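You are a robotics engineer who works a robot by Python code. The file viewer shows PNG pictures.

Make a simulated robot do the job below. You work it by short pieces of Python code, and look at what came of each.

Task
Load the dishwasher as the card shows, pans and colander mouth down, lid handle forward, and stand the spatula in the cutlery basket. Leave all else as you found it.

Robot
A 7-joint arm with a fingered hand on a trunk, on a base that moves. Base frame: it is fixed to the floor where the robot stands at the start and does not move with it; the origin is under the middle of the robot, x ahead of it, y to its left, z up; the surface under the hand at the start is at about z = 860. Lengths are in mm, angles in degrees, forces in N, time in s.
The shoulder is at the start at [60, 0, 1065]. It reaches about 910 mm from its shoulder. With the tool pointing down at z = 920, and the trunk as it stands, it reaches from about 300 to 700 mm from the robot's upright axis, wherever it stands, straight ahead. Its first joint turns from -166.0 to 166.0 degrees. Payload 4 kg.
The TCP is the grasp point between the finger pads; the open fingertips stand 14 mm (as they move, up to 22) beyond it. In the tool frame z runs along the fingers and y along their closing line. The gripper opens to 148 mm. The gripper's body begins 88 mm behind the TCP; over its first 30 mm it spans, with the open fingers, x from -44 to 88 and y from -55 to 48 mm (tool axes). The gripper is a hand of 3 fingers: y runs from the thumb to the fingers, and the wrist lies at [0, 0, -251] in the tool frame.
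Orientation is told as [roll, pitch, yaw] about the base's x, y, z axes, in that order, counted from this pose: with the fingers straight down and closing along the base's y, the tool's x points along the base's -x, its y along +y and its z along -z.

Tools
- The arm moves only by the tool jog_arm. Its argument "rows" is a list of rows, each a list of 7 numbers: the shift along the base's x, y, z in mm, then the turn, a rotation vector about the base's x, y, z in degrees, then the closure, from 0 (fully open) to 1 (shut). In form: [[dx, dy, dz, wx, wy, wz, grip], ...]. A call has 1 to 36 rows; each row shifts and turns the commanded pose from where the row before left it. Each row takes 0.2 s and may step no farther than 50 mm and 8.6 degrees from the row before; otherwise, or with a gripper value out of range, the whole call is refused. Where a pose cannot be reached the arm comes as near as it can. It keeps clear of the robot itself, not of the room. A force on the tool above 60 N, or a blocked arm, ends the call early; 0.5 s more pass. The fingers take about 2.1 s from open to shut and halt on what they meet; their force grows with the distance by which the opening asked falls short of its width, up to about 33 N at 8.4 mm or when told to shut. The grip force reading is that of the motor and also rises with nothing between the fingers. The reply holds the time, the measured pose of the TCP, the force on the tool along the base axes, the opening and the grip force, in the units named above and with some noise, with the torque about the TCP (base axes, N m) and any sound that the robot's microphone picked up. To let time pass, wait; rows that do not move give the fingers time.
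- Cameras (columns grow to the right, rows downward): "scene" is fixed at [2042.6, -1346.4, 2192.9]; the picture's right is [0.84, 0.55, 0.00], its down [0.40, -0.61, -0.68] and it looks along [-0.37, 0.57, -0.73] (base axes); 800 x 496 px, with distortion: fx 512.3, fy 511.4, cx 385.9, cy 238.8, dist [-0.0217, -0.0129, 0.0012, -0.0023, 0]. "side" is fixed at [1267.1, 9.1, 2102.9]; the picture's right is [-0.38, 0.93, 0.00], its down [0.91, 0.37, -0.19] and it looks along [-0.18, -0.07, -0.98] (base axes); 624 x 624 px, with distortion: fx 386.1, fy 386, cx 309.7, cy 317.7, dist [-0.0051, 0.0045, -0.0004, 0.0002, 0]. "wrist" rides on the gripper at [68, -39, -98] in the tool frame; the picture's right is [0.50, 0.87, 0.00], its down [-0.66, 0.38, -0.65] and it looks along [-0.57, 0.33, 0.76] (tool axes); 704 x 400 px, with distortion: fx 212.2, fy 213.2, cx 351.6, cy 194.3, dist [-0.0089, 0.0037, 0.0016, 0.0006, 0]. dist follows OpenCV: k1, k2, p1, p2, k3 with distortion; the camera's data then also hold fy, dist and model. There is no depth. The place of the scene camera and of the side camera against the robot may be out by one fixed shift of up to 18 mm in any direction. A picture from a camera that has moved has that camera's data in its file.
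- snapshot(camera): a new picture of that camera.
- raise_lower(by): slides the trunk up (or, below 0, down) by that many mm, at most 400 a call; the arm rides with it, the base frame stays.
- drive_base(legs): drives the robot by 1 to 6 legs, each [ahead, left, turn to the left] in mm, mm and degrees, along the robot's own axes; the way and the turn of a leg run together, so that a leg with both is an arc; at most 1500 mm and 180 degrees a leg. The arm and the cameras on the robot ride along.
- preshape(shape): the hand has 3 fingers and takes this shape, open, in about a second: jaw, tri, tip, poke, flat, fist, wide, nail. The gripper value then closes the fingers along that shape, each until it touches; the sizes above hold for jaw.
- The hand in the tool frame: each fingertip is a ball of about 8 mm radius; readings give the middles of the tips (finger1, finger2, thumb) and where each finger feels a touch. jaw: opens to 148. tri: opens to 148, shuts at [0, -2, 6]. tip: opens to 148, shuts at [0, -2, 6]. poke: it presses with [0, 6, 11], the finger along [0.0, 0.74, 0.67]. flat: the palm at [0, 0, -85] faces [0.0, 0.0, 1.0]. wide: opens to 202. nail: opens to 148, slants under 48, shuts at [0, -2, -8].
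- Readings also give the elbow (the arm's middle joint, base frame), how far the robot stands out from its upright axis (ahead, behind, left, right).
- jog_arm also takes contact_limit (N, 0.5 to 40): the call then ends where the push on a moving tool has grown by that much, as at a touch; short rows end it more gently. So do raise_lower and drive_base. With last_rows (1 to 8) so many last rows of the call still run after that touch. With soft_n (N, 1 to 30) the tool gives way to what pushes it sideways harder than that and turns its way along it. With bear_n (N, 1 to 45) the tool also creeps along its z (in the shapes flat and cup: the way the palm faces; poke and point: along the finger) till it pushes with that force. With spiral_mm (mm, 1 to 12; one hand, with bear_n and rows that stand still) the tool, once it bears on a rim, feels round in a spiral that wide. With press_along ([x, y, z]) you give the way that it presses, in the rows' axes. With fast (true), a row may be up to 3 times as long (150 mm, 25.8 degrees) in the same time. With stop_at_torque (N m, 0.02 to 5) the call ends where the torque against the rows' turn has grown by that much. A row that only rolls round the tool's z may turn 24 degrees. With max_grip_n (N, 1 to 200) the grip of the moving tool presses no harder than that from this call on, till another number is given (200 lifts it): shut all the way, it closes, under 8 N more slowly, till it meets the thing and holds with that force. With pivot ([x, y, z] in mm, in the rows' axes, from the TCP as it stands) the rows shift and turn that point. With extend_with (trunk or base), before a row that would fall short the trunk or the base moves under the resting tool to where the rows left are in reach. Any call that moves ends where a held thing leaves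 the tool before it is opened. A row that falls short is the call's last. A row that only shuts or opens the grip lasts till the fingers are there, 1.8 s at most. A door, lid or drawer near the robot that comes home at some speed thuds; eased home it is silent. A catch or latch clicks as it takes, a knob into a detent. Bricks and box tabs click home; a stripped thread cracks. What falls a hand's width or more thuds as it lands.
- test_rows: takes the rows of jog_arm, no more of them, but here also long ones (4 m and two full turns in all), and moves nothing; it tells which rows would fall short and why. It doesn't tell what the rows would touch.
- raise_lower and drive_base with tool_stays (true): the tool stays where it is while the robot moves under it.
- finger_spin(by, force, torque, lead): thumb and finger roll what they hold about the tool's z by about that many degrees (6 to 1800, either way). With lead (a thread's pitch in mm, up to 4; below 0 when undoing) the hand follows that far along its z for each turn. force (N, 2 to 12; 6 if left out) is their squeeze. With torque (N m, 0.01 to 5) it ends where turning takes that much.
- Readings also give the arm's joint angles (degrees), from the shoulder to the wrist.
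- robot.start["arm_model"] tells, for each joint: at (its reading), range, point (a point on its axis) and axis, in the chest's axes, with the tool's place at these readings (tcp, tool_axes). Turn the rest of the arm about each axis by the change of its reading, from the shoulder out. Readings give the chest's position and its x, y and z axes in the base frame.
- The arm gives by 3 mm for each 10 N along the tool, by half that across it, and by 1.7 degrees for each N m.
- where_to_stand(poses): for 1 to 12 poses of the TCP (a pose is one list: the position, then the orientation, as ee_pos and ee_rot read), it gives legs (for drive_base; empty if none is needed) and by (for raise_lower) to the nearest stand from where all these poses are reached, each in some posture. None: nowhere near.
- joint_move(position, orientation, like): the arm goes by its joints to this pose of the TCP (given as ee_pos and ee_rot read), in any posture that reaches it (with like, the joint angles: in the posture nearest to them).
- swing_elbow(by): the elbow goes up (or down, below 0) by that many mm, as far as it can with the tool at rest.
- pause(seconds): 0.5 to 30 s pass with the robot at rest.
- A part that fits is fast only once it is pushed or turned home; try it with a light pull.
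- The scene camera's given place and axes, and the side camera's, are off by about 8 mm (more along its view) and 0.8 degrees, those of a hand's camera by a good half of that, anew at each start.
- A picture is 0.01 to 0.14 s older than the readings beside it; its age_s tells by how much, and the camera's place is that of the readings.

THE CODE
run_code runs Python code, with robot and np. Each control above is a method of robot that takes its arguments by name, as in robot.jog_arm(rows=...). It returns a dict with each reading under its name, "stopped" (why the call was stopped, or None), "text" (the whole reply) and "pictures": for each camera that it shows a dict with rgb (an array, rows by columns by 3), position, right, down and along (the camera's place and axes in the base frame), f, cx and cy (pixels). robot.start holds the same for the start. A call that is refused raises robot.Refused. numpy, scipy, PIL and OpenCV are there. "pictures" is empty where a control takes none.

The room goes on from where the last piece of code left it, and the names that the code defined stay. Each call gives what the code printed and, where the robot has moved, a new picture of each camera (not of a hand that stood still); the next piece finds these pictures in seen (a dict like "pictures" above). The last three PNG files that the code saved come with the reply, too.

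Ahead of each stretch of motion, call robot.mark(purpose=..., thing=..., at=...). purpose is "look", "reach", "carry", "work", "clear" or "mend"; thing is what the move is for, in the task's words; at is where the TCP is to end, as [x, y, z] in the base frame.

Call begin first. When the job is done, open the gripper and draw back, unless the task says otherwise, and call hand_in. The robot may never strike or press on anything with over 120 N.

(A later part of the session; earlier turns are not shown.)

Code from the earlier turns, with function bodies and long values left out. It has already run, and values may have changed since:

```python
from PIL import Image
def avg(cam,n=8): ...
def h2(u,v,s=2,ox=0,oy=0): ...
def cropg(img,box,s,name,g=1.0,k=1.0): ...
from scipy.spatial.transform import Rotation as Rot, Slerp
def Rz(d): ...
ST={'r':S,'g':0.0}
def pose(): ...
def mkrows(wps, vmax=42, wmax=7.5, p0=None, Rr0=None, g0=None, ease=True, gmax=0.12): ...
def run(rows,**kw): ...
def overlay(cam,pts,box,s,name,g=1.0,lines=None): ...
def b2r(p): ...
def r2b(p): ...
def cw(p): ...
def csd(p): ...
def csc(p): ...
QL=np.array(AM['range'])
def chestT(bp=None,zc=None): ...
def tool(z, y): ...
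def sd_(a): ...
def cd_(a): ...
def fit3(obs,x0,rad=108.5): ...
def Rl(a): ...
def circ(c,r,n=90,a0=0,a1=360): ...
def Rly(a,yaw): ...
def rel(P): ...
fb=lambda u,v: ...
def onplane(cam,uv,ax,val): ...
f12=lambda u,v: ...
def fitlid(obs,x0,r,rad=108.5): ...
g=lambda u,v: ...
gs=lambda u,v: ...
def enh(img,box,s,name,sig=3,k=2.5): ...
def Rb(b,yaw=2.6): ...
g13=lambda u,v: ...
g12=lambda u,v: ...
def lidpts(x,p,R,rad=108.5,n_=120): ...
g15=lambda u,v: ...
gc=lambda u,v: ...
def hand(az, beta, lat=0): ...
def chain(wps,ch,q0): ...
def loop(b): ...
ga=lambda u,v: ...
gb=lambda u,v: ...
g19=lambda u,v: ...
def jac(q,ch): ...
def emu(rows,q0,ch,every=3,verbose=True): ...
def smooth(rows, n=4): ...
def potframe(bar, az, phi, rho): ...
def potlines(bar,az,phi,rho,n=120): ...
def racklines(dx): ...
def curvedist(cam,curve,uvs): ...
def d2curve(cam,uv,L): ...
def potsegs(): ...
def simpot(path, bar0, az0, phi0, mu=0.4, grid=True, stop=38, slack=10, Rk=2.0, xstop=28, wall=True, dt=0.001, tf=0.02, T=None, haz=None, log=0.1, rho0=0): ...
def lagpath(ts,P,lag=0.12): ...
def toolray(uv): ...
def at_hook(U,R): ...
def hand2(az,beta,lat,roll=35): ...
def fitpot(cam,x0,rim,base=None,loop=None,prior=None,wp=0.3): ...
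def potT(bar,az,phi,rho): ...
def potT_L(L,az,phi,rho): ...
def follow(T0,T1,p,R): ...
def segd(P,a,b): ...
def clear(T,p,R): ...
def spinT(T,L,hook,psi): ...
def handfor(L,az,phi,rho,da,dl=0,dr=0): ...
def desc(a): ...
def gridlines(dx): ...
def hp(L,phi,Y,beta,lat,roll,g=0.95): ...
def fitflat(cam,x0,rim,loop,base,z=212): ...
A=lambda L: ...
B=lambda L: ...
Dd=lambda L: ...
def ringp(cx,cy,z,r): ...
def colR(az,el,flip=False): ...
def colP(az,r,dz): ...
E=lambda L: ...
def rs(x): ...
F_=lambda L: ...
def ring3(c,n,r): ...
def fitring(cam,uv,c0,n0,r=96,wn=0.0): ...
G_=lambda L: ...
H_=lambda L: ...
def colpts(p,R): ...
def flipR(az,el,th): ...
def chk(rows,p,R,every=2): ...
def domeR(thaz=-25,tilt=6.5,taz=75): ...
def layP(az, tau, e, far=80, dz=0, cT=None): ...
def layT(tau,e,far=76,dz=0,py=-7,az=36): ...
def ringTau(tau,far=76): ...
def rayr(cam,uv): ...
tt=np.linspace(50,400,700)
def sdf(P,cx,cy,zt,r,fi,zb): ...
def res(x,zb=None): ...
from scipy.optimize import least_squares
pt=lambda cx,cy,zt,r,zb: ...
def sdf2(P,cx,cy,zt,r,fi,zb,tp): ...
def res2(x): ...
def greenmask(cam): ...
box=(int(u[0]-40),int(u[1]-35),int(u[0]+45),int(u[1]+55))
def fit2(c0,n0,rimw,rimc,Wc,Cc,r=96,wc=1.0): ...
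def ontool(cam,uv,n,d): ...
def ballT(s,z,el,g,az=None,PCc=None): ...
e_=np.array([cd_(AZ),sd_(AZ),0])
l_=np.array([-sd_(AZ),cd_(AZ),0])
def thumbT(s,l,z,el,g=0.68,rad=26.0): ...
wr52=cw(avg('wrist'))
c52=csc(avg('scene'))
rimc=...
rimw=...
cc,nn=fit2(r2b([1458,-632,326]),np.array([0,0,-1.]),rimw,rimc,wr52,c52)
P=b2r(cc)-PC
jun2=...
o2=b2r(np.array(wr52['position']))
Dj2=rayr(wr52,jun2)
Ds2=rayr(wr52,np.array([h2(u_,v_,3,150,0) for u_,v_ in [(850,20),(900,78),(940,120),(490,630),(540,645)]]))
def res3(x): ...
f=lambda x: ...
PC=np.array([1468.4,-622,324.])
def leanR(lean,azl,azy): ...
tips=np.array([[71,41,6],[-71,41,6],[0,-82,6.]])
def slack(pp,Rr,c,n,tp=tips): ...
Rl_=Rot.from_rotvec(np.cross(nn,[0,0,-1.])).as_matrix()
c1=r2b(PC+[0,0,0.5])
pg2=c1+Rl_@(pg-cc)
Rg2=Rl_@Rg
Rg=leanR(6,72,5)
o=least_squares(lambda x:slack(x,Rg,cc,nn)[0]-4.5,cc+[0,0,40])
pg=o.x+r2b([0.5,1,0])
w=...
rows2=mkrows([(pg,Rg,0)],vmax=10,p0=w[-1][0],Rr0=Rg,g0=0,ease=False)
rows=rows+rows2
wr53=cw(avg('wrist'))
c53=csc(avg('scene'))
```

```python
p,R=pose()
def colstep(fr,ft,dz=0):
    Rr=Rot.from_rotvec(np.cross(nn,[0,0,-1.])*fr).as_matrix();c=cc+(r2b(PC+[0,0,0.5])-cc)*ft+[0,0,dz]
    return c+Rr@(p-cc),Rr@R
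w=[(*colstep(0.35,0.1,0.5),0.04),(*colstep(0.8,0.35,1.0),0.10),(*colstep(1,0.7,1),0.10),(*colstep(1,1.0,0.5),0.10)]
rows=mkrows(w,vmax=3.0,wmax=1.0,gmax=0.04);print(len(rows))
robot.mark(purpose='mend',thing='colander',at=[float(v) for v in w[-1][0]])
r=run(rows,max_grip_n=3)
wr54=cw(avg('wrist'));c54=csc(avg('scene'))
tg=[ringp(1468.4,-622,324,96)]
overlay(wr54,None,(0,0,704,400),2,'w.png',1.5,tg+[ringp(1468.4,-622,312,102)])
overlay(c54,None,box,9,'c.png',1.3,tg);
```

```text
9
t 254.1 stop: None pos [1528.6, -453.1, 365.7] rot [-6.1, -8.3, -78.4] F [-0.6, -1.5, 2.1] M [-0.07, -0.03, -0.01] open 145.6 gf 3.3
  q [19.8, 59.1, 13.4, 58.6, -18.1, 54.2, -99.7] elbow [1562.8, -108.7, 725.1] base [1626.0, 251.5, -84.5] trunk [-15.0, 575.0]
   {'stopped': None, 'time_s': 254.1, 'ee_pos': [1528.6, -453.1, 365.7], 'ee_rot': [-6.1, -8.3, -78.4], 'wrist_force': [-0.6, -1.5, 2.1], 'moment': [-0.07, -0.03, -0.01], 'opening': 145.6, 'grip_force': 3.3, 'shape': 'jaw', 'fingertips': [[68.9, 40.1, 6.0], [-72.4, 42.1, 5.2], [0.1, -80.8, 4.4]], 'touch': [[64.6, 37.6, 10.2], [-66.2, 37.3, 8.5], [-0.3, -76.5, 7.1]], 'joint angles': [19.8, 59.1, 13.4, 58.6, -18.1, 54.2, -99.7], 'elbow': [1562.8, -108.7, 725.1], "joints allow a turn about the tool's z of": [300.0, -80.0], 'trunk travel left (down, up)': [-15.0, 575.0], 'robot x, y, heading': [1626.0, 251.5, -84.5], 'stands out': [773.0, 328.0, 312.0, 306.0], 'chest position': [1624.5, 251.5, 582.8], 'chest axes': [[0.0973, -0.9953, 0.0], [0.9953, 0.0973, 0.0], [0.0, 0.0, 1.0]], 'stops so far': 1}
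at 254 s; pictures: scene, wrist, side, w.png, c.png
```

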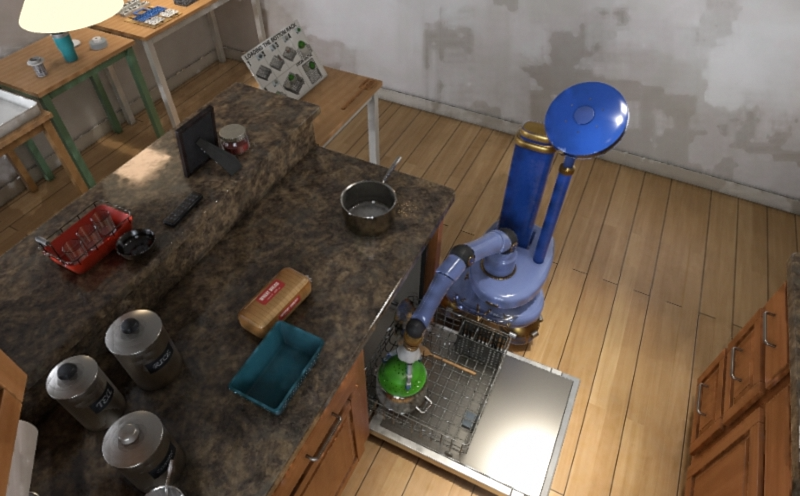

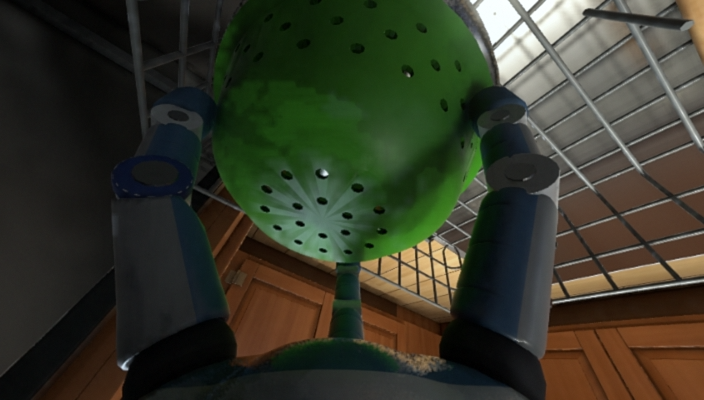

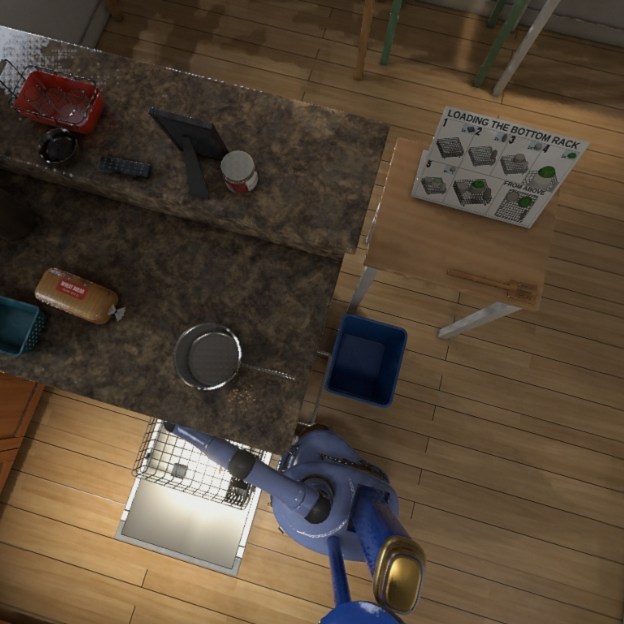

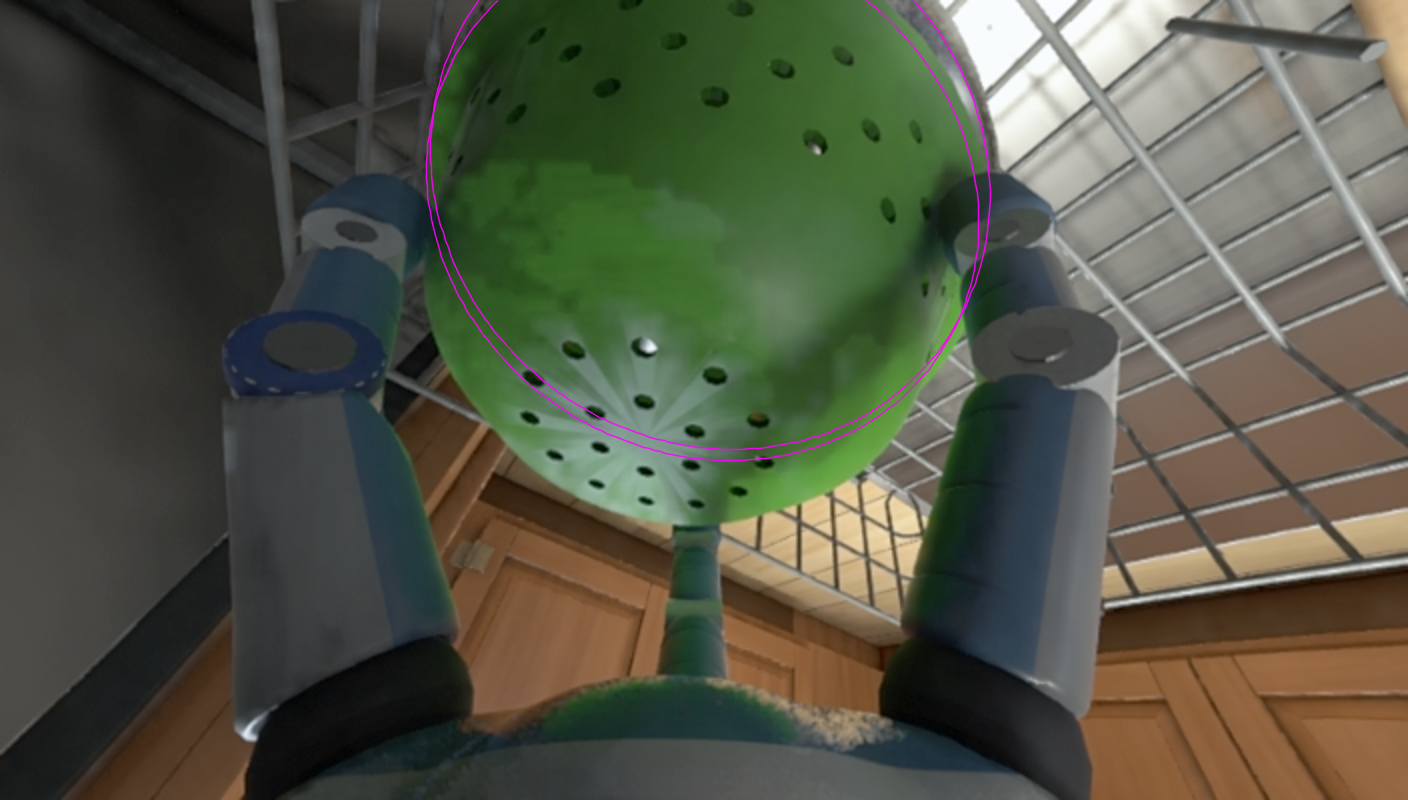

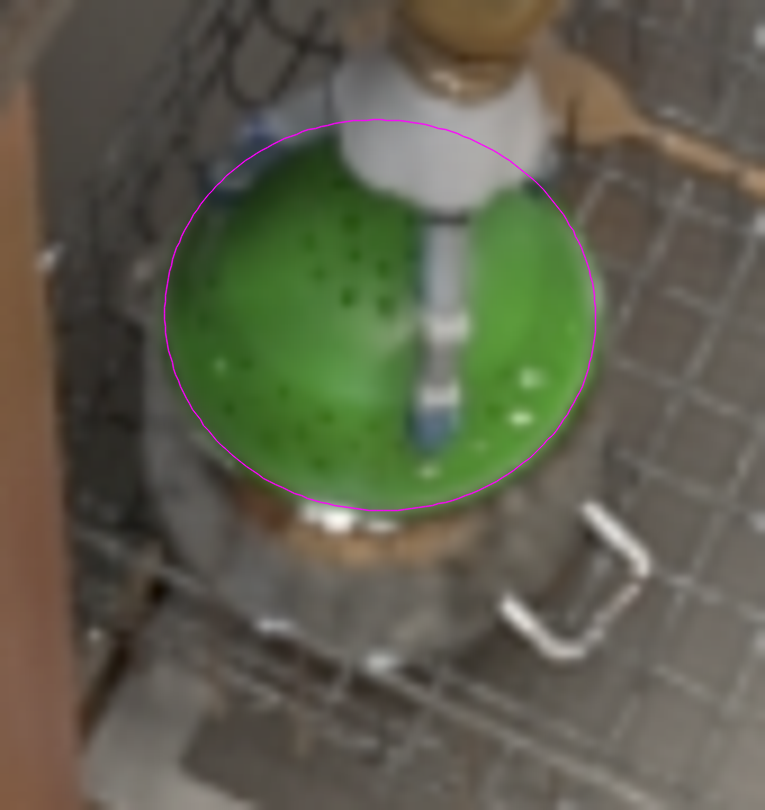

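```python
p,R=pose()
w=[(p-R[:,2]*4,R,0),(p-R[:,2]*55,R,0),(r2b([1560,-575,462]),leanR(12,70,-12),0.1),(r2b([1685,-510,480]),leanR(12,90,-45),0.25)]
rows=mkrows(w,vmax=32,wmax=6.5,gmax=0.1);rows=[[*map(float,-R[:,2]*1.5),0,0,0,0.0]]+mkrows(w[1:],vmax=32,wmax=6.5,gmax=0.1,p0=p-R[:,2]*1.5,Rr0=R,g0=0);print(len(rows))
q=emu(rows,ST['r']['joint angles'],chestT(),3)
robot.mark(purpose='clear',thing='colander',at=[float(v) for v in w[-1][0]])
r=run(rows,max_grip_n=200)
wr55=cw(avg('wrist'));c55=csc(avg('scene'));s55=csd(avg('side'))
cropg(wr55['rgb'],(0,0,704,400),2.4,'w.png',1.5)
overlay(c55,None,box,9,'c.png',1.3,tg);
```

```text
12
0 [1472. -611.  368.] q [  20.   59.   13.   59.  -18.   54. -100.] elb [1543. -270.  726.] d 611.0 err 0.0
3 [1492. -596.  438.] q [ 19.  49.  14.  64. -16.  57. -94.] elb [1556. -245.  776.] d 597.0 err 0.0
6 [1576. -569.  467.] q [ 12.  39.  11.  78. -12.  53. -71.] elb [1598. -214.  823.] d 558.0 err 0.0
9 [1650. -532.  479.] q [  4.  31.   8.  89.  -8.  49. -48.] elb [1631. -184.  853.] d 522.0 err 0.0
11 [1684. -511.  481.] q [ -0.  27.   7.  94.  -6.  47. -36.] elb [1645. -167.  865.] d 502.0 err 0.0
t 257.1 stop: None pos [1728.8, -331.2, 479.4] rot [8.6, -8.5, -129.3] F [-0.3, -0.6, 0.2] M [-0.02, 0.01, 0.0] open 109.7 gf 0.1
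  q [-0.1, 27.3, 7.3, 94.8, -6.3, 46.1, -35.7] elbow [1653.1, 8.1, 864.8] base [1626.0, 251.4, -84.5] trunk [-15.0, 575.0]
   {'stopped': None, 'time_s': 257.1, 'ee_pos': [1728.8, -331.2, 479.4], 'ee_rot': [8.6, -8.5, -129.3], 'wrist_force': [-0.3, -0.6, 0.2], 'moment': [-0.02, 0.01, 0.0], 'opening': 109.7, 'grip_force': 0.1, 'shape': 'jaw', 'fingertips': [[53.7, 31.3, 6.9], [-53.8, 30.7, 6.1], [-0.5, -63.1, 6.0]], 'joint angles': [-0.1, 27.3, 7.3, 94.8, -6.3, 46.1, -35.7], 'elbow': [1653.1, 8.1, 864.8], "joints allow a turn about the tool's z of": [250.0, -170.0], 'trunk travel left (down, up)': [-15.0, 575.0], 'robot x, y, heading': [1626.0, 251.4, -84.5], 'stands out': [666.0, 328.0, 312.0, 306.0], 'chest position': [1624.6, 251.5, 582.8], 'chest axes': [[0.0974, -0.9952, -0.0001], [0.9952, 0.0974, -0.0001], [0.0001, -0.0001, 1.0]], 'stops so far': 1}
at 257 s; pictures: scene, wrist, side, w.png, c.png
```

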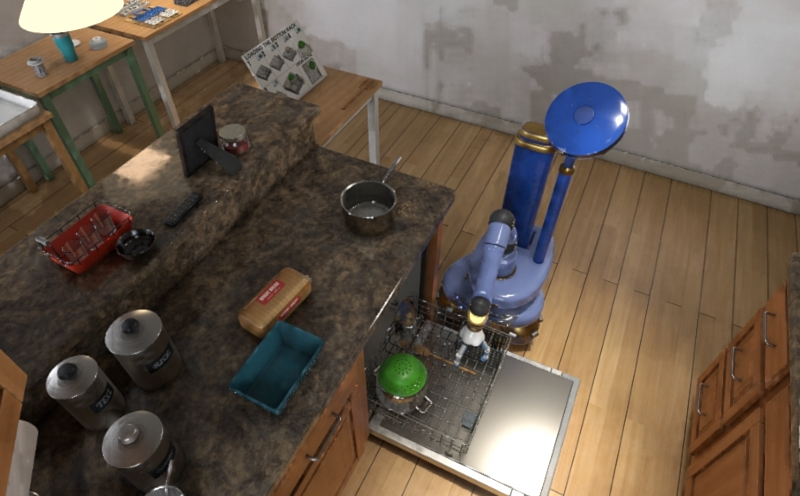

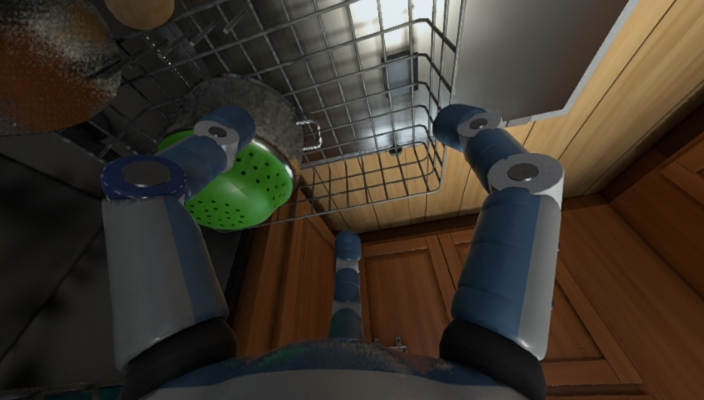

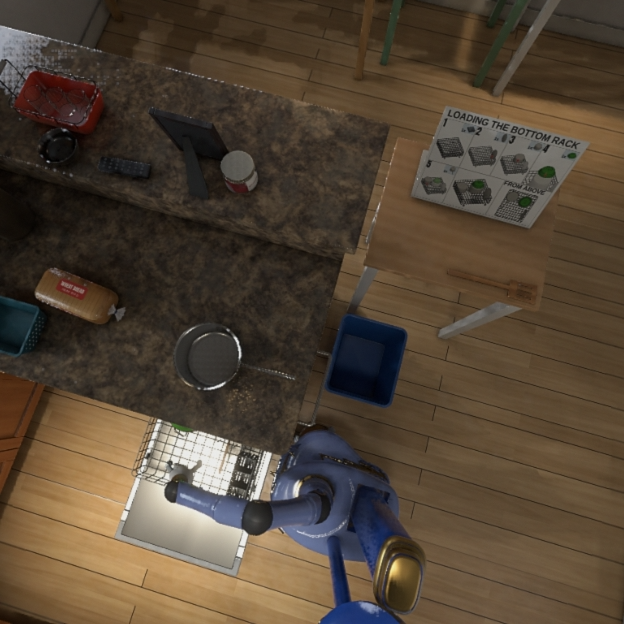

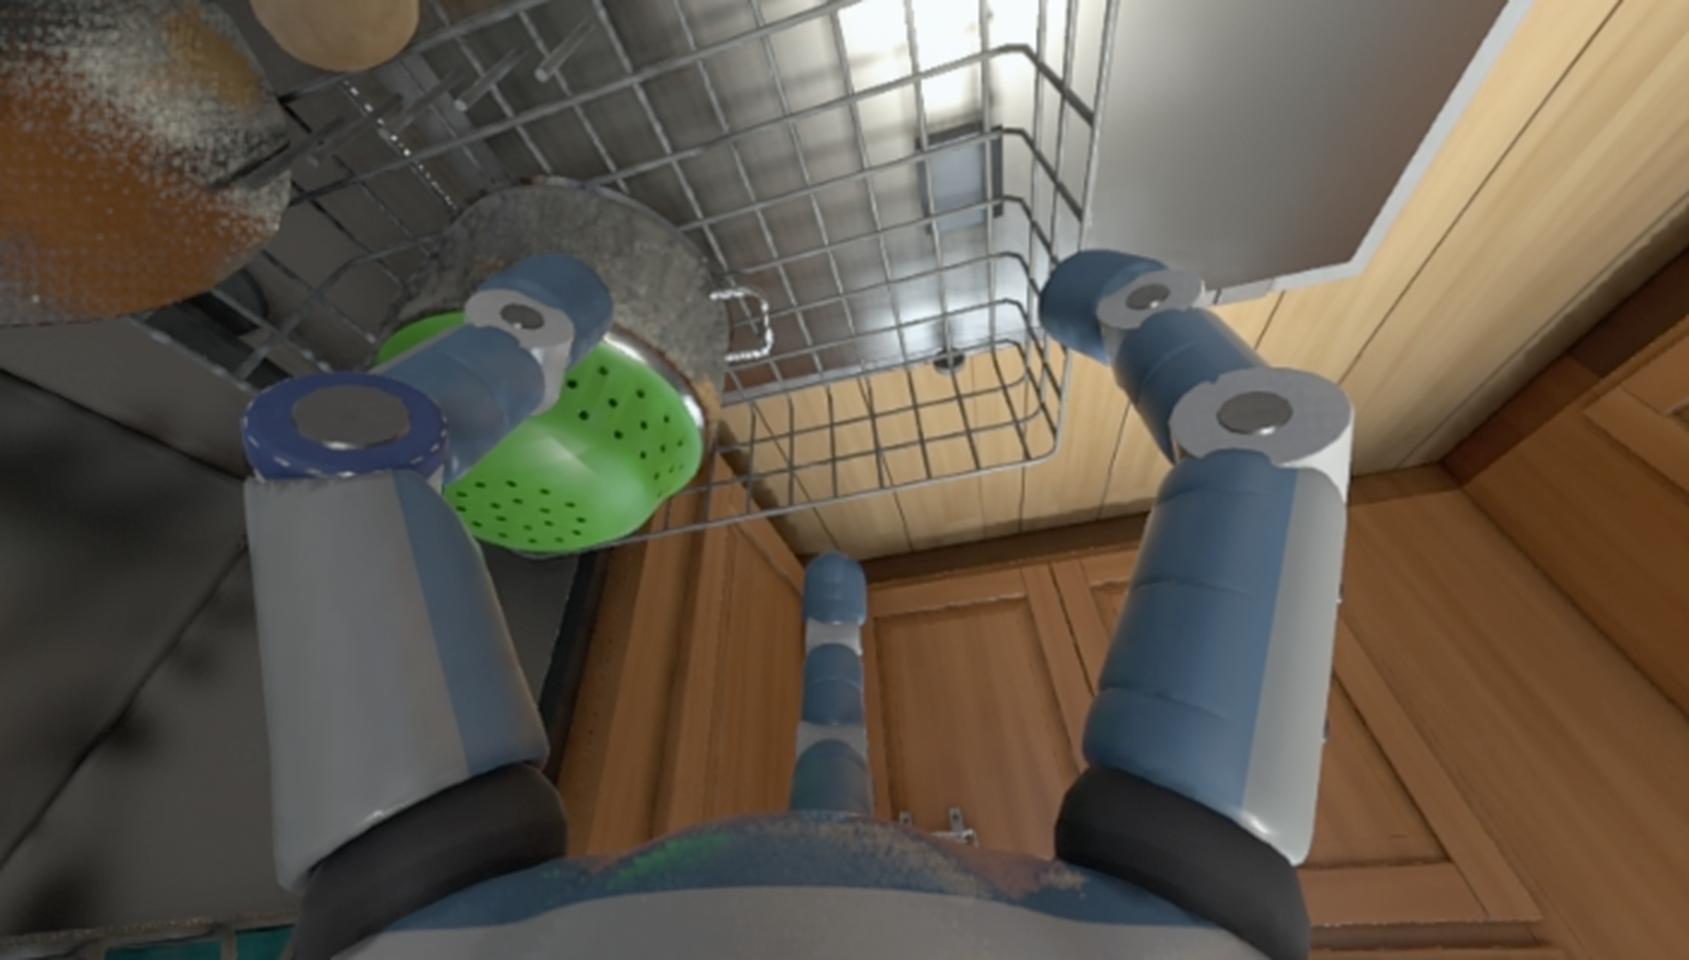

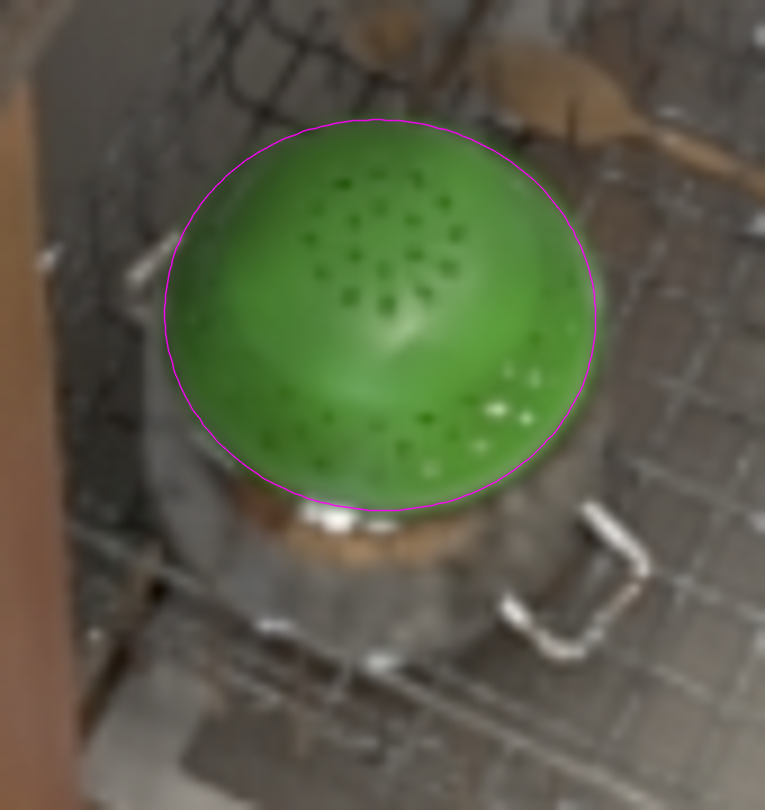

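```python
wr55=cw(avg('wrist',16))
extra=[r2b([[1805,Y,260] for Y in np.arange(-768,-246,10.)]),r2b([[X,-768,260] for X in np.arange(1323,1805,10.)]),ringp(1703,-659,203,96)]
overlay(wr55,None,(270,0,480,240),6,'w.png',1.4,gridlines(0)+extra)
cropg(wr55['rgb'],(270,0,480,240),6,'w2.png',1.4)
s55=csd(avg('side',16));c55=csc(avg('scene',16))
pan=[ringp(1234,-423,1015,96),ringp(1234,-423,914,85),r2b([[1231.5,-330,988],[1227,-164,1005]])]
im=np.hstack([overlay(s55,None,(165,310,305,410),6,None,1.4,pan),overlay(c55,None,(325,145,425,245),6,None,1.4,pan)]);im2=np.hstack([overlay(s55,None,(165,310,305,410),6,None,1.4),overlay(c55,None,(325,145,425,245),6,None,1.4)])
Image.fromarray(np.vstack([im,im2])).save('c.png')
```

```text
at 257 s; pictures: w.png, w2.png, c.png
```

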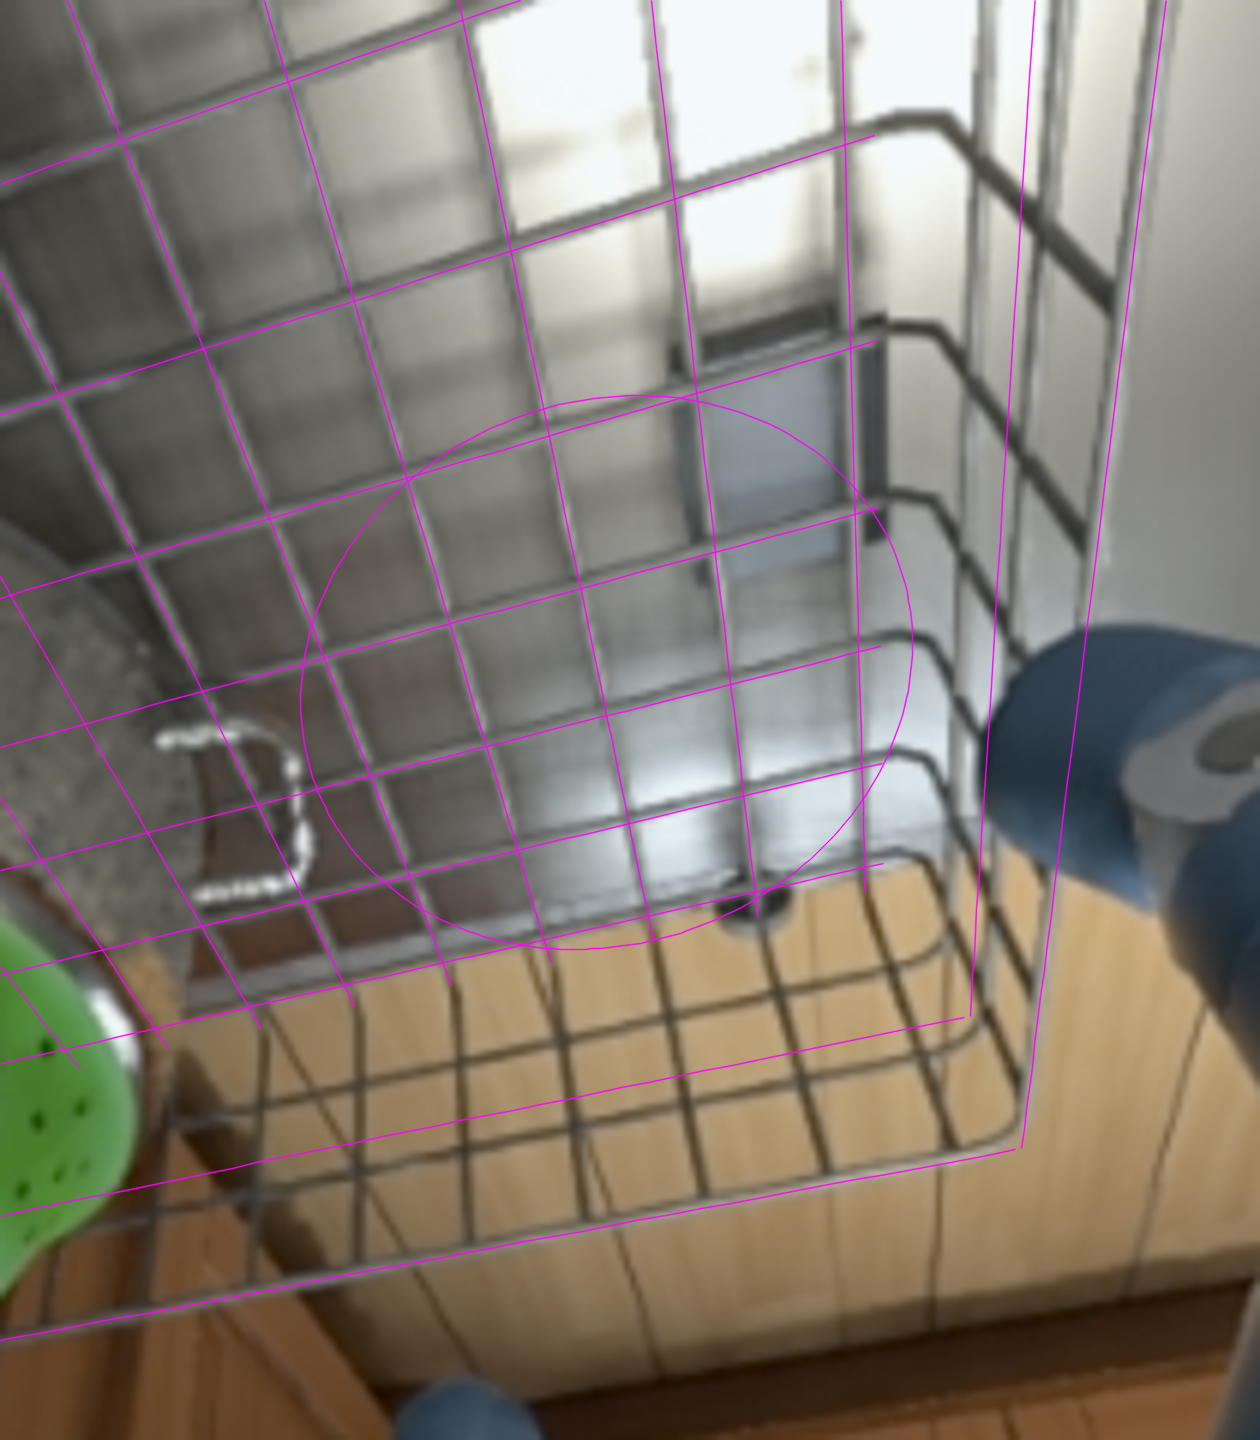

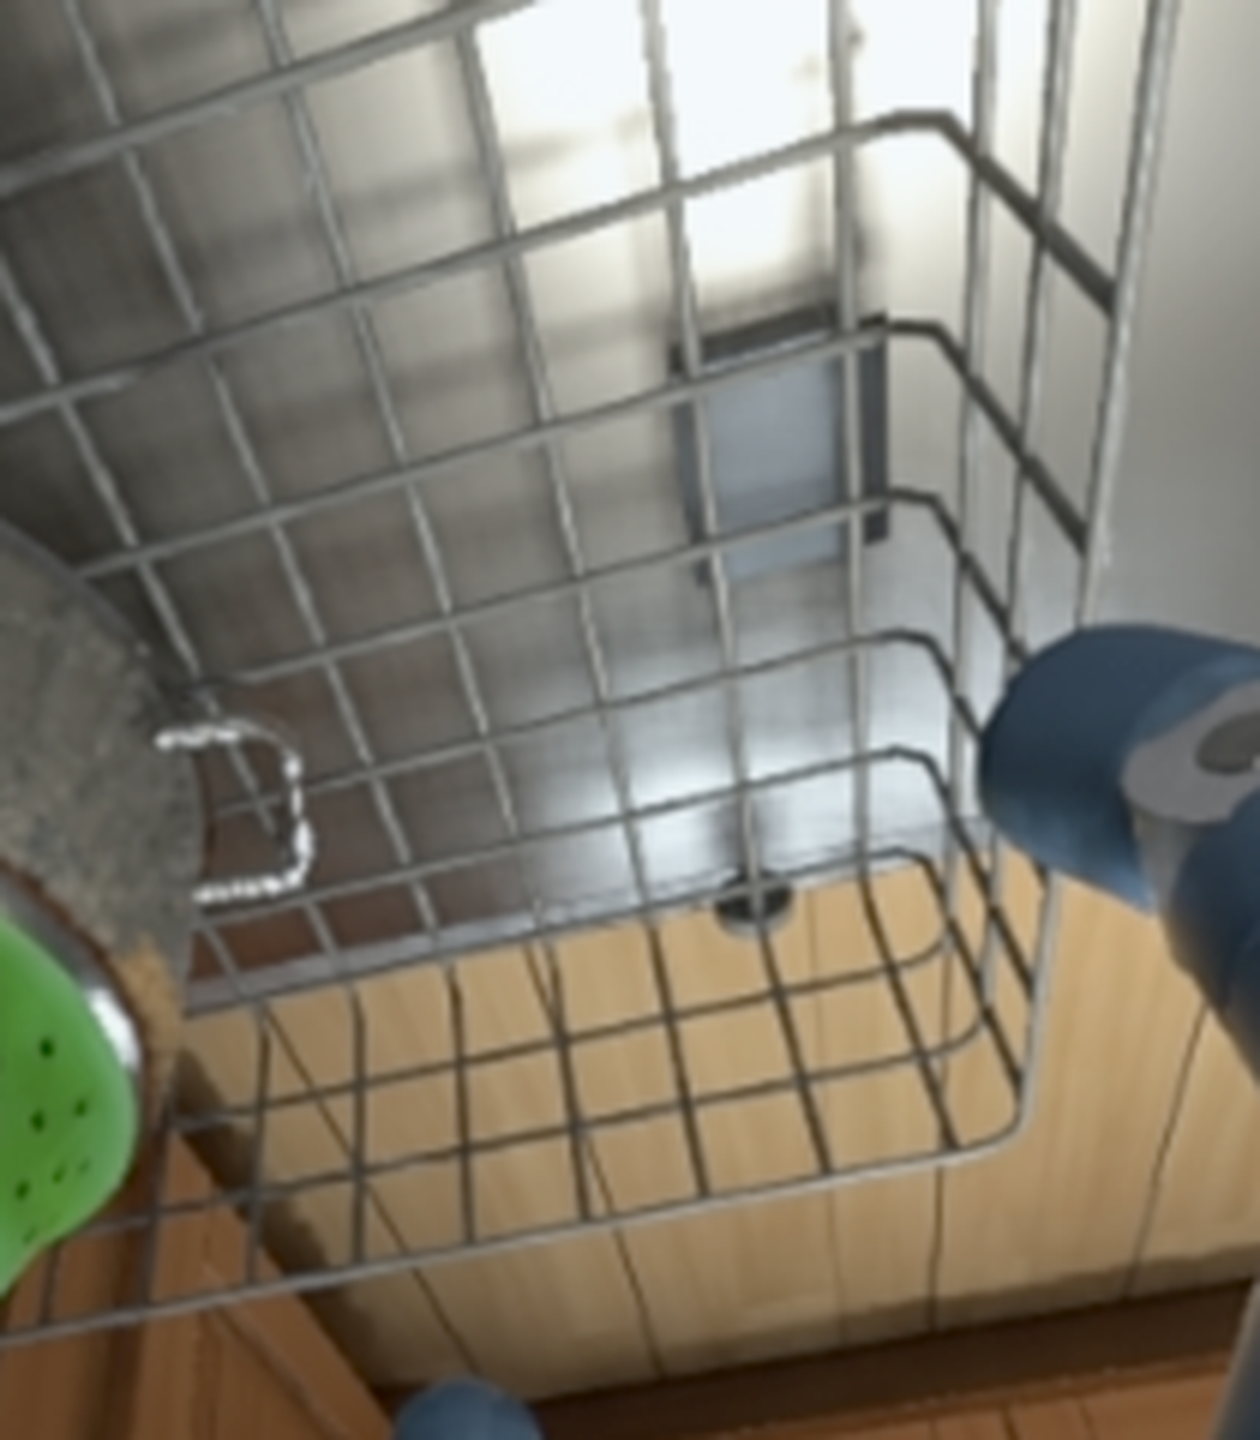

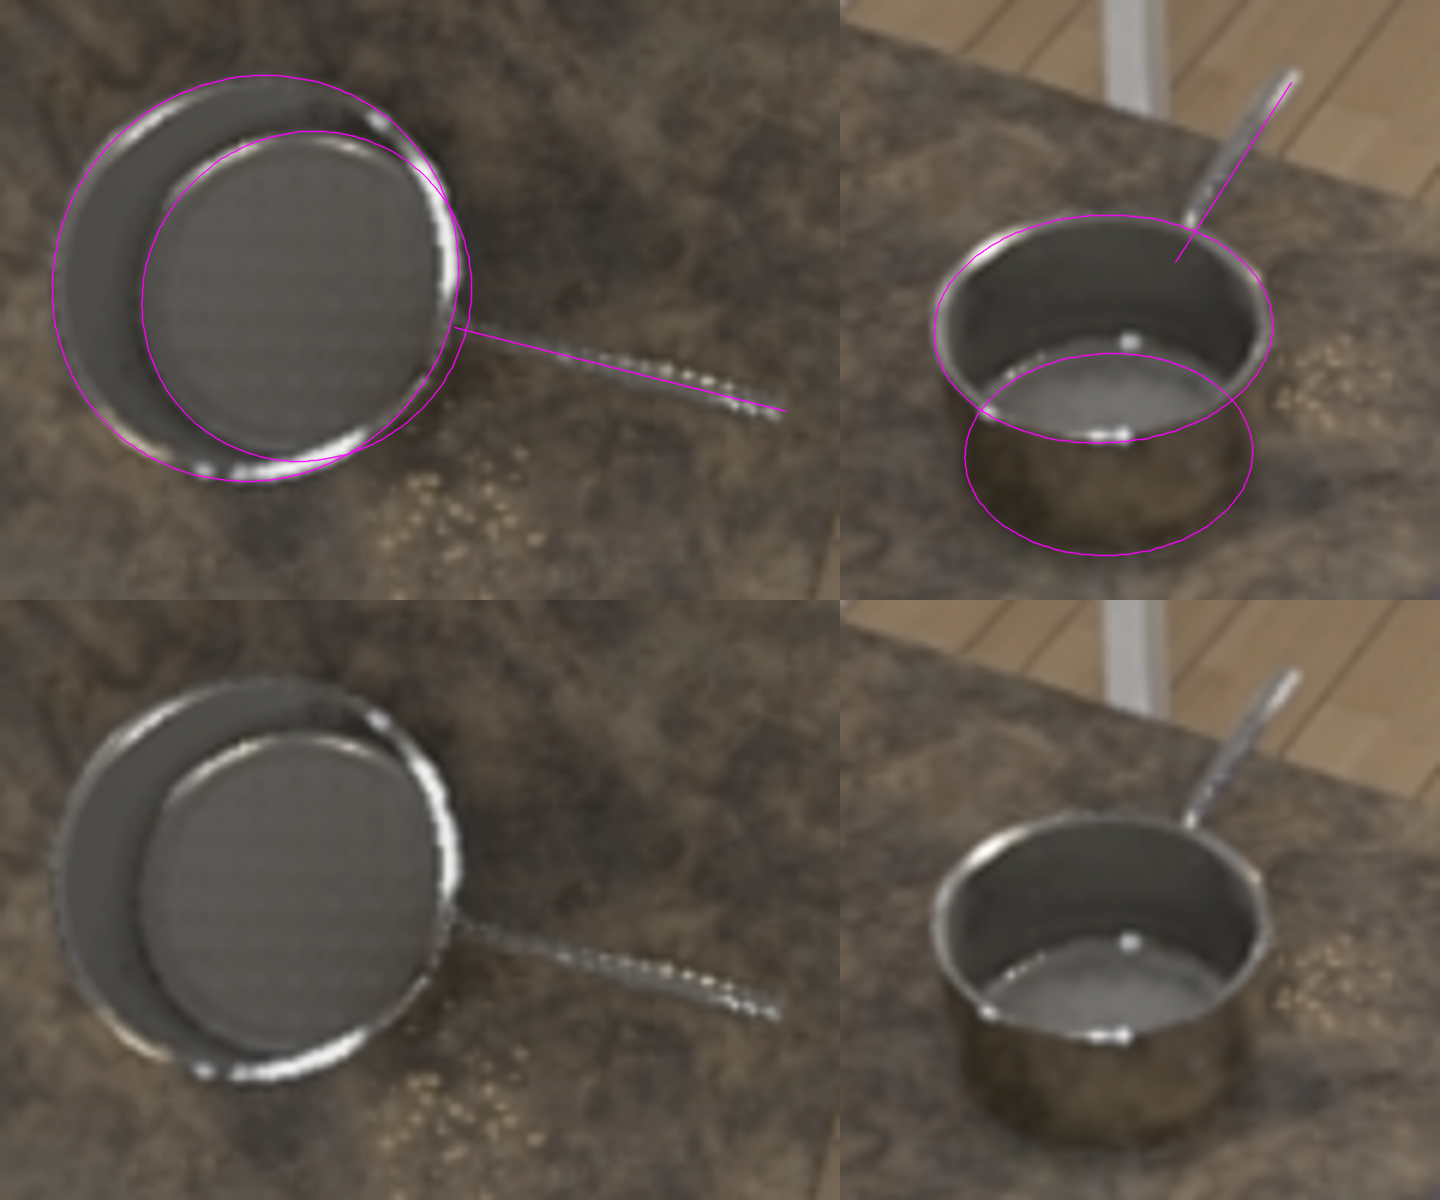

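```python
UP=np.array([0,0,1.])
def azv(az): return np.array([cd_(az),sd_(az),0])
Eh=np.array([1226.,-164,1005]);AZH=91.6;ROD=6.1;HP,MP=181.4,-18.
def tiltT(t,shift=(0,0,0),piv=None):
    u=azv(AZH);piv=np.array([1234,-423,912.])-82*u if piv is None else piv
    h=u*cd_(t)+UP*sd_(t);m=-u*sd_(t)+UP*cd_(t);ball=piv+(82+HP)*h+(103+MP)*m+np.array(shift)
    a_=h*cd_(ROD)+m*sd_(ROD);Rh=tool(-a_,m);return r2b(ball)-Rh@[0,0,6],Rh
def landT(phi,far,az,theta,rho=0):
    u=azv(az);h=u*cd_(phi)+UP*sd_(phi);m=u*sd_(phi)-UP*cd_(phi);ball=np.array(far)+(96+HP)*h+MP*m
    rd=h*cd_(ROD)+m*sd_(ROD);n=-(m*cd_(ROD)-h*sd_(ROD));n=n*cd_(rho)+azv(az+90)*sd_(rho)
    a_=rd*cd_(theta)+n*sd_(theta);y=-(n*cd_(theta)-rd*sd_(theta));Rh=tool(-a_,y);return r2b(ball)-Rh@[0,0,6],Rh
ch=chestT([1642,80,-90.4],583+500);p,R=pose();p=p+[0,0,500];q0=ST['r']['joint angles']
pg,Rg=tiltT(0);print(b2r(pg))
def pitchR(el,azz=AZH,roll=0): return tool(-(azv(azz)*cd_(el)+UP*sd_(el)),-azv(azz)*sd_(el)+UP*cd_(el))@Rz(roll)
w=[(r2b([1560,-370,1050]),pitchR(62,95,-20),0.4),(r2b([1380,-180,1065]),pitchR(28),0.55),(r2b([1260,-100,1025]),pitchR(9),0.58),(pg-Rg[:,2]*125,Rg,0.6)]
rowsA=mkrows(w,vmax=45,wmax=7.5,p0=p,Rr0=R);print(len(rowsA));q1=emu(rowsA,q0,ch,3)
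rowsB=mkrows([(pg,Rg,0.6)],vmax=20,p0=w[-1][0],Rr0=Rg,g0=0.6);q2=emu(rowsB,q1,ch,6)
w=[(*tiltT(t),1) for t in (15,30,45)]+[(*tiltT(60,(15,15,15)),1),(r2b([1400,-400,1255]),pitchR(84),1),(r2b([1600,-430,1230]),pitchR(90,AZH,-70),1),(r2b([1720,-470,1100]),pitchR(90,AZH,-170),1)]
rowsC=mkrows(w,vmax=40,wmax=7,p0=pg,Rr0=Rg,g0=1);print(len(rowsC));q3=emu(rowsC,q2,ch,3)
```

```text
[1228.76843347 -235.70702353  997.63758443]
16
0 [1671. -495.  992.] q [  2.  23.   7. 100.  -5.  43. -36.] elb [1639. -144. 1380.] d 480.0 err 0.0
3 [1591. -404. 1043.] q [ 15.   0.   5. 123.  12.  34. -49.] elb [1634.  -17. 1420.] d 377.0 err 0.0
6 [1504. -307. 1059.] q [ 19. -16. -19. 142.  44.  32. -91.] elb [1650.   82. 1416.] d 285.0 err 0.0
9 [1415. -211. 1066.] q [  20.  -15.  -59.  145.   60.   52. -128.] elb [1635.   94. 1414.] d 268.0 err 0.0
12 [1317. -127. 1050.] q [  52.   36.  -62.  130.   78.  111. -160.] elb [1453.  -82. 1345.] d 346.0 err 0.0
15 [1225. -112. 1010.] q [  75.   50.  -38.  110.   87.  115. -158.] elb [1368.  -26. 1278.] d 440.0 err 2.3
0 [1225. -122. 1009.] q [  74.   50.  -38.  110.   88.  114. -158.] elb [1370.  -31. 1279.] d 438.0 err 0.0
6 [1228. -228.  998.] q [  64.   48.  -32.  114.   99.  104. -155.] elb [1390.  -81. 1286.] d 423.0 err 0.0
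7 [1228. -236.  997.] q [  63.   48.  -32.  114.   99.  104. -155.] elb [1392.  -85. 1286.] d 423.0 err 0.0
38
0 [1228. -243. 1015.] q [  60.   43.  -34.  114.   98.  100. -151.] elb [1413.  -87. 1309.] d 420.0 err 0.0
3 [1230. -297. 1103.] q [  40.   24.  -44.  106.   81.   77. -121.] elb [1516.  -86. 1379.] d 454.0 err 0.0
6 [1233. -379. 1165.] q [ 26.  27. -48.  79.  58.  75. -83.] elb [1539. -125. 1372.] d 555.0 err 0.0
9 [1282. -424. 1222.] q [ 23.  37. -51.  46.  45.  97. -57.] elb [1529. -173. 1337.] d 637.0 err 0.0
12 [1394. -400. 1254.] q [  3.  29. -57.  52.  31. 105. -48.] elb [1601. -161. 1367.] d 625.0 err 0.0
15 [1471. -409. 1252.] q [-10.  24. -55.  59.  23. 103. -58.] elb [1639. -141. 1381.] d 612.0 err 0.0
18 [1535. -419. 1244.] q [-18.  22. -50.  62.  19. 101. -69.] elb [1660. -129. 1387.] d 604.0 err 0.0
21 [1584. -427. 1234.] q [-23.  22. -46.  63.  16. 101. -82.] elb [1673. -127. 1387.] d 601.0 err 0.0
24 [1622. -435. 1221.] q [-25.  21. -41.  64.  14.  99. -97.] elb [1681. -125. 1386.] d 598.0 err 0.0
27 [1656. -444. 1201.] q [ -27.   21.  -36.   67.   12.   95. -113.] elb [1688. -124. 1386.] d 591.0 err 0.0
30 [1685. -452. 1174.] q [ -27.   22.  -32.   70.   11.   90. -129.] elb [1694. -127. 1384.] d 583.0 err 0.0
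33 [1706. -461. 1142.] q [ -27.   23.  -27.   73.   11.   85. -147.] elb [1699. -133. 1380.] d 573.0 err 0.0
36 [1719. -469. 1105.] q [ -25.   25.  -23.   77.   10.   80. -167.] elb [1700. -143. 1374.] d 563.0 err 0.0
37 [1720. -471. 1100.] q [ -25.   25.  -22.   77.   10.   79. -170.] elb [1700. -144. 1373.] d 562.0 err 0.0
at 257 s; pictures: none, as the robot has not moved
```

```python
for zs,roll in [(500,-170),(500,190)]:
    ch=chestT([1642,80,-90.4],583+zs);p,R=pose();p=p+[0,0,zs]
    pre=pg+Rg@[65,38,-22]
    w=[(r2b([1560,-400,1050]),pitchR(62,88,-20),0.35),(r2b([1410,-270,1075]),pitchR(28,85),0.4),(pre,Rg,0.45)]
    rowsA=mkrows(w,vmax=45,wmax=7.5,p0=p,Rr0=R);print(len(rowsA));q1=emu(rowsA,q0,ch,3,roll<0)
    rowsB=mkrows([(pg+Rg@[0,0,-8],Rg,0.5),(pg,Rg,0.6)],vmax=20,p0=w[-1][0],Rr0=Rg,g0=0.45);q2=emu(rowsB,q1,ch,6,roll<0)
    w=[(*tiltT(t),1) for t in (15,30,45)]+[(*tiltT(60,(15,15,15)),1),(r2b([1400,-400,1255]),pitchR(84),1),(r2b([1600,-430,1230]),pitchR(90,AZH,roll*0.45),1),(r2b([1720,-470,1100]),pitchR(90,AZH,roll),1)]
    rowsC=mkrows(w,vmax=40,wmax=7,p0=pg,Rr0=Rg,g0=1);print(len(rowsC));q3=emu(rowsC,q2,ch,6)
    for dz in (350,):
        ch2=chestT([1642,80,-90.4],583+zs-dz)
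        w2=[(*landT(70,(1690,-640,330),80,-8),1),(*landT(38,(1682,-704,225),80,-17),1),(*landT(38,(1682,-704,200),80,-17),1),(*landT(25,(1682,-720,200),80,5),1),(*landT(10,(1682,-740,200),79,42,6),1),(*landT(0,(1682,-750,202),78,64,14),1)]
        rowsD=mkrows(w2,vmax=40,wmax=7,p0=w[-1][0]-[0,0,dz],Rr0=w[-1][1],g0=1);print('land',len(rowsD));q4=emu(rowsD,q3,ch2,3)
```

```text
14
0 [1669. -497.  993.] q [  2.  23.   7. 100.  -5.  43. -35.] elb [1640. -145. 1379.] d 481.0 err 0.0
3 [1582. -420. 1044.] q [ 13.   2.   3. 122.   7.  32. -38.] elb [1633.  -27. 1418.] d 386.0 err 0.0
6 [1501. -345. 1066.] q [ 12. -14. -19. 140.  46.  22. -81.] elb [1640.   69. 1418.] d 293.0 err 0.0
9 [1407. -279. 1088.] q [   1.  -21.  -59.  147.   80.   32. -129.] elb [1613.  125. 1404.] d 258.0 err 16.2
12 [1311. -223. 1047.] q [ -43.  -39. -126.  132.   71.   54. -151.] elb [1466.  168. 1332.] d 333.0 err 0.0
13 [1294. -217. 1039.] q [ -45.  -44. -129.  128.   68.   56. -151.] elb [1446.  180. 1308.] d 355.0 err 0.0
0 [1285. -216. 1034.] q [ -46.  -46. -129.  126.   67.   56. -151.] elb [1439.  181. 1302.] d 364.0 err 0.0
5 [1229. -236.  999.] q [ -54.  -55. -134.  114.   64.   54. -148.] elb [1391.  169. 1256.] d 423.0 err 0.0
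38
0 [1229. -243. 1017.] q [ -55.  -49. -133.  114.   65.   53. -144.] elb [1405.  155. 1284.] d 420.0 err 0.0
6 [1233. -379. 1167.] q [ -97.  -24. -145.   79.   20.   59.  -63.] elb [1481.  -19. 1379.] d 555.0 err 0.0
12 [1395. -400. 1256.] q [-130.  -24. -147.   52.  -11.  101.  -25.] elb [1525. -101. 1377.] d 625.0 err 0.0
18 [1526. -417. 1248.] q [-137.  -20. -137.   61.  -13.  101.  -48.] elb [1561. -101. 1389.] d 606.0 err 0.0
24 [1611. -433. 1228.] q [-144.  -24. -128.   63.  -19.  101.  -75.] elb [1572. -124. 1382.] d 602.0 err 0.0
30 [1677. -450. 1181.] q [-148.  -29. -120.   69.  -25.   95. -105.] elb [1572. -148. 1369.] d 586.0 err 0.0
36 [1719. -469. 1108.] q [-150.  -38. -114.   75.  -34.   88. -136.] elb [1561. -185. 1341.] d 567.0 err 0.0
37 [1720. -471. 1102.] q [-150.  -38. -113.   76.  -35.   87. -139.] elb [1560. -188. 1338.] d 565.0 err 0.0
land 20
0 [1718. -486.  737.] q [-150.  -39. -114.   78.  -37.   82. -138.] elb [1558. -189.  986.] d 559.0 err 0.0
3 [1706. -550.  652.] q [-151.  -39. -123.   94.  -56.   52. -123.] elb [1556. -192.  983.] d 502.0 err 0.0
6 [1704. -552.  563.] q [-164.  -38. -144.  116. -113.   34.  -61.] elb [1598. -206.  982.] d 414.0 err 2.0
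9 [1701. -509.  472.] q [-164.  -63. -144.  127. -155.   78.  -30.] elb [1574. -286.  861.] d 359.0 err 15.6
12 [1668. -501.  391.] q [-164.  -84. -147.  116. -164.   97.  -27.] elb [1565. -310.  738.] d 411.0 err 59.5
15 [1712. -499.  328.] q [-164.  -84. -147.  113. -164.   76.  -28.] elb [1565. -310.  738.] d 425.0 err 46.8
18 [1745. -506.  274.] q [-162.  -84. -147.  105. -163.   47.  -27.] elb [1553. -307.  738.] d 460.0 err 49.6
19 [1747. -513.  271.] q [-161.  -84. -147.  103. -164.   42.  -27.] elb [1549. -306.  738.] d 469.0 err 57.7
14
41
0 [1229. -243. 1017.] q [ -55.  -49. -133.  114.   65.   53. -144.] elb [1405.  155. 1284.] d 420.0 err 0.0
6 [1233. -378. 1166.] q [ -96.  -24. -145.   79.   20.   59.  -63.] elb [1482.  -18. 1379.] d 554.0 err 0.0
12 [1393. -401. 1256.] q [-129.  -24. -147.   52.  -10.  100.  -25.] elb [1525. -100. 1378.] d 625.0 err 0.0
18 [1516. -416. 1250.] q [-142.  -18. -147.   61.  -11.  100.   30.] elb [1574.  -99. 1393.] d 605.0 err 0.3
24 [1596. -430. 1233.] q [-153.  -20. -147.   62.  -11.  101.   82.] elb [1593. -118. 1389.] d 603.0 err 0.4
30 [1658. -444. 1200.] q [-161.  -21. -147.   66.  -12.   95.  132.] elb [1609. -130. 1385.] d 593.0 err 0.6
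36 [1692. -462. 1144.] q [-164.  -24. -147.   73.  -12.   87.  172.] elb [1614. -146. 1377.] d 575.0 err 12.1
40 [1704. -472. 1111.] q [-164.  -25. -147.   77.  -12.   79.  172.] elb [1612. -151. 1374.] d 562.0 err 18.9
land 20
0 [1703. -487.  747.] q [-164.  -26. -147.   79.  -13.   74.  172.] elb [1611. -152. 1023.] d 555.0 err 1.6
3 [1720. -548.  672.] q [-164.  -27. -147.   97.  -28.   38.  172.] elb [1610. -156. 1021.] d 494.0 err 31.3
6 [1696. -553.  574.] q [-163.  -35. -147.  117.   60.  -28.   93.] elb [1597. -192.  993.] d 405.0 err 6.1
9 [1699. -510.  482.] q [-164.  -60. -147.  129.   20.  -76.  122.] elb [1574. -279.  877.] d 348.0 err 1.7
12 [1715. -511.  414.] q [-163.  -84. -147.  118.    1.  -96.  117.] elb [1557. -308.  738.] d 402.0 err 44.5
15 [1722. -495.  334.] q [-162.  -84. -147.  116.    9.  -75.  120.] elb [1551. -306.  738.] d 413.0 err 36.6
18 [1726. -504.  279.] q [-157.  -84. -147.  107.   10.  -47.  122.] elb [1526. -298.  738.] d 451.0 err 43.5
19 [1728. -511.  276.] q [-156.  -84. -147.  105.    9.  -42.  123.] elb [1523. -297.  738.] d 460.0 err 51.8
at 257 s; pictures: none, as the robot has not moved
```

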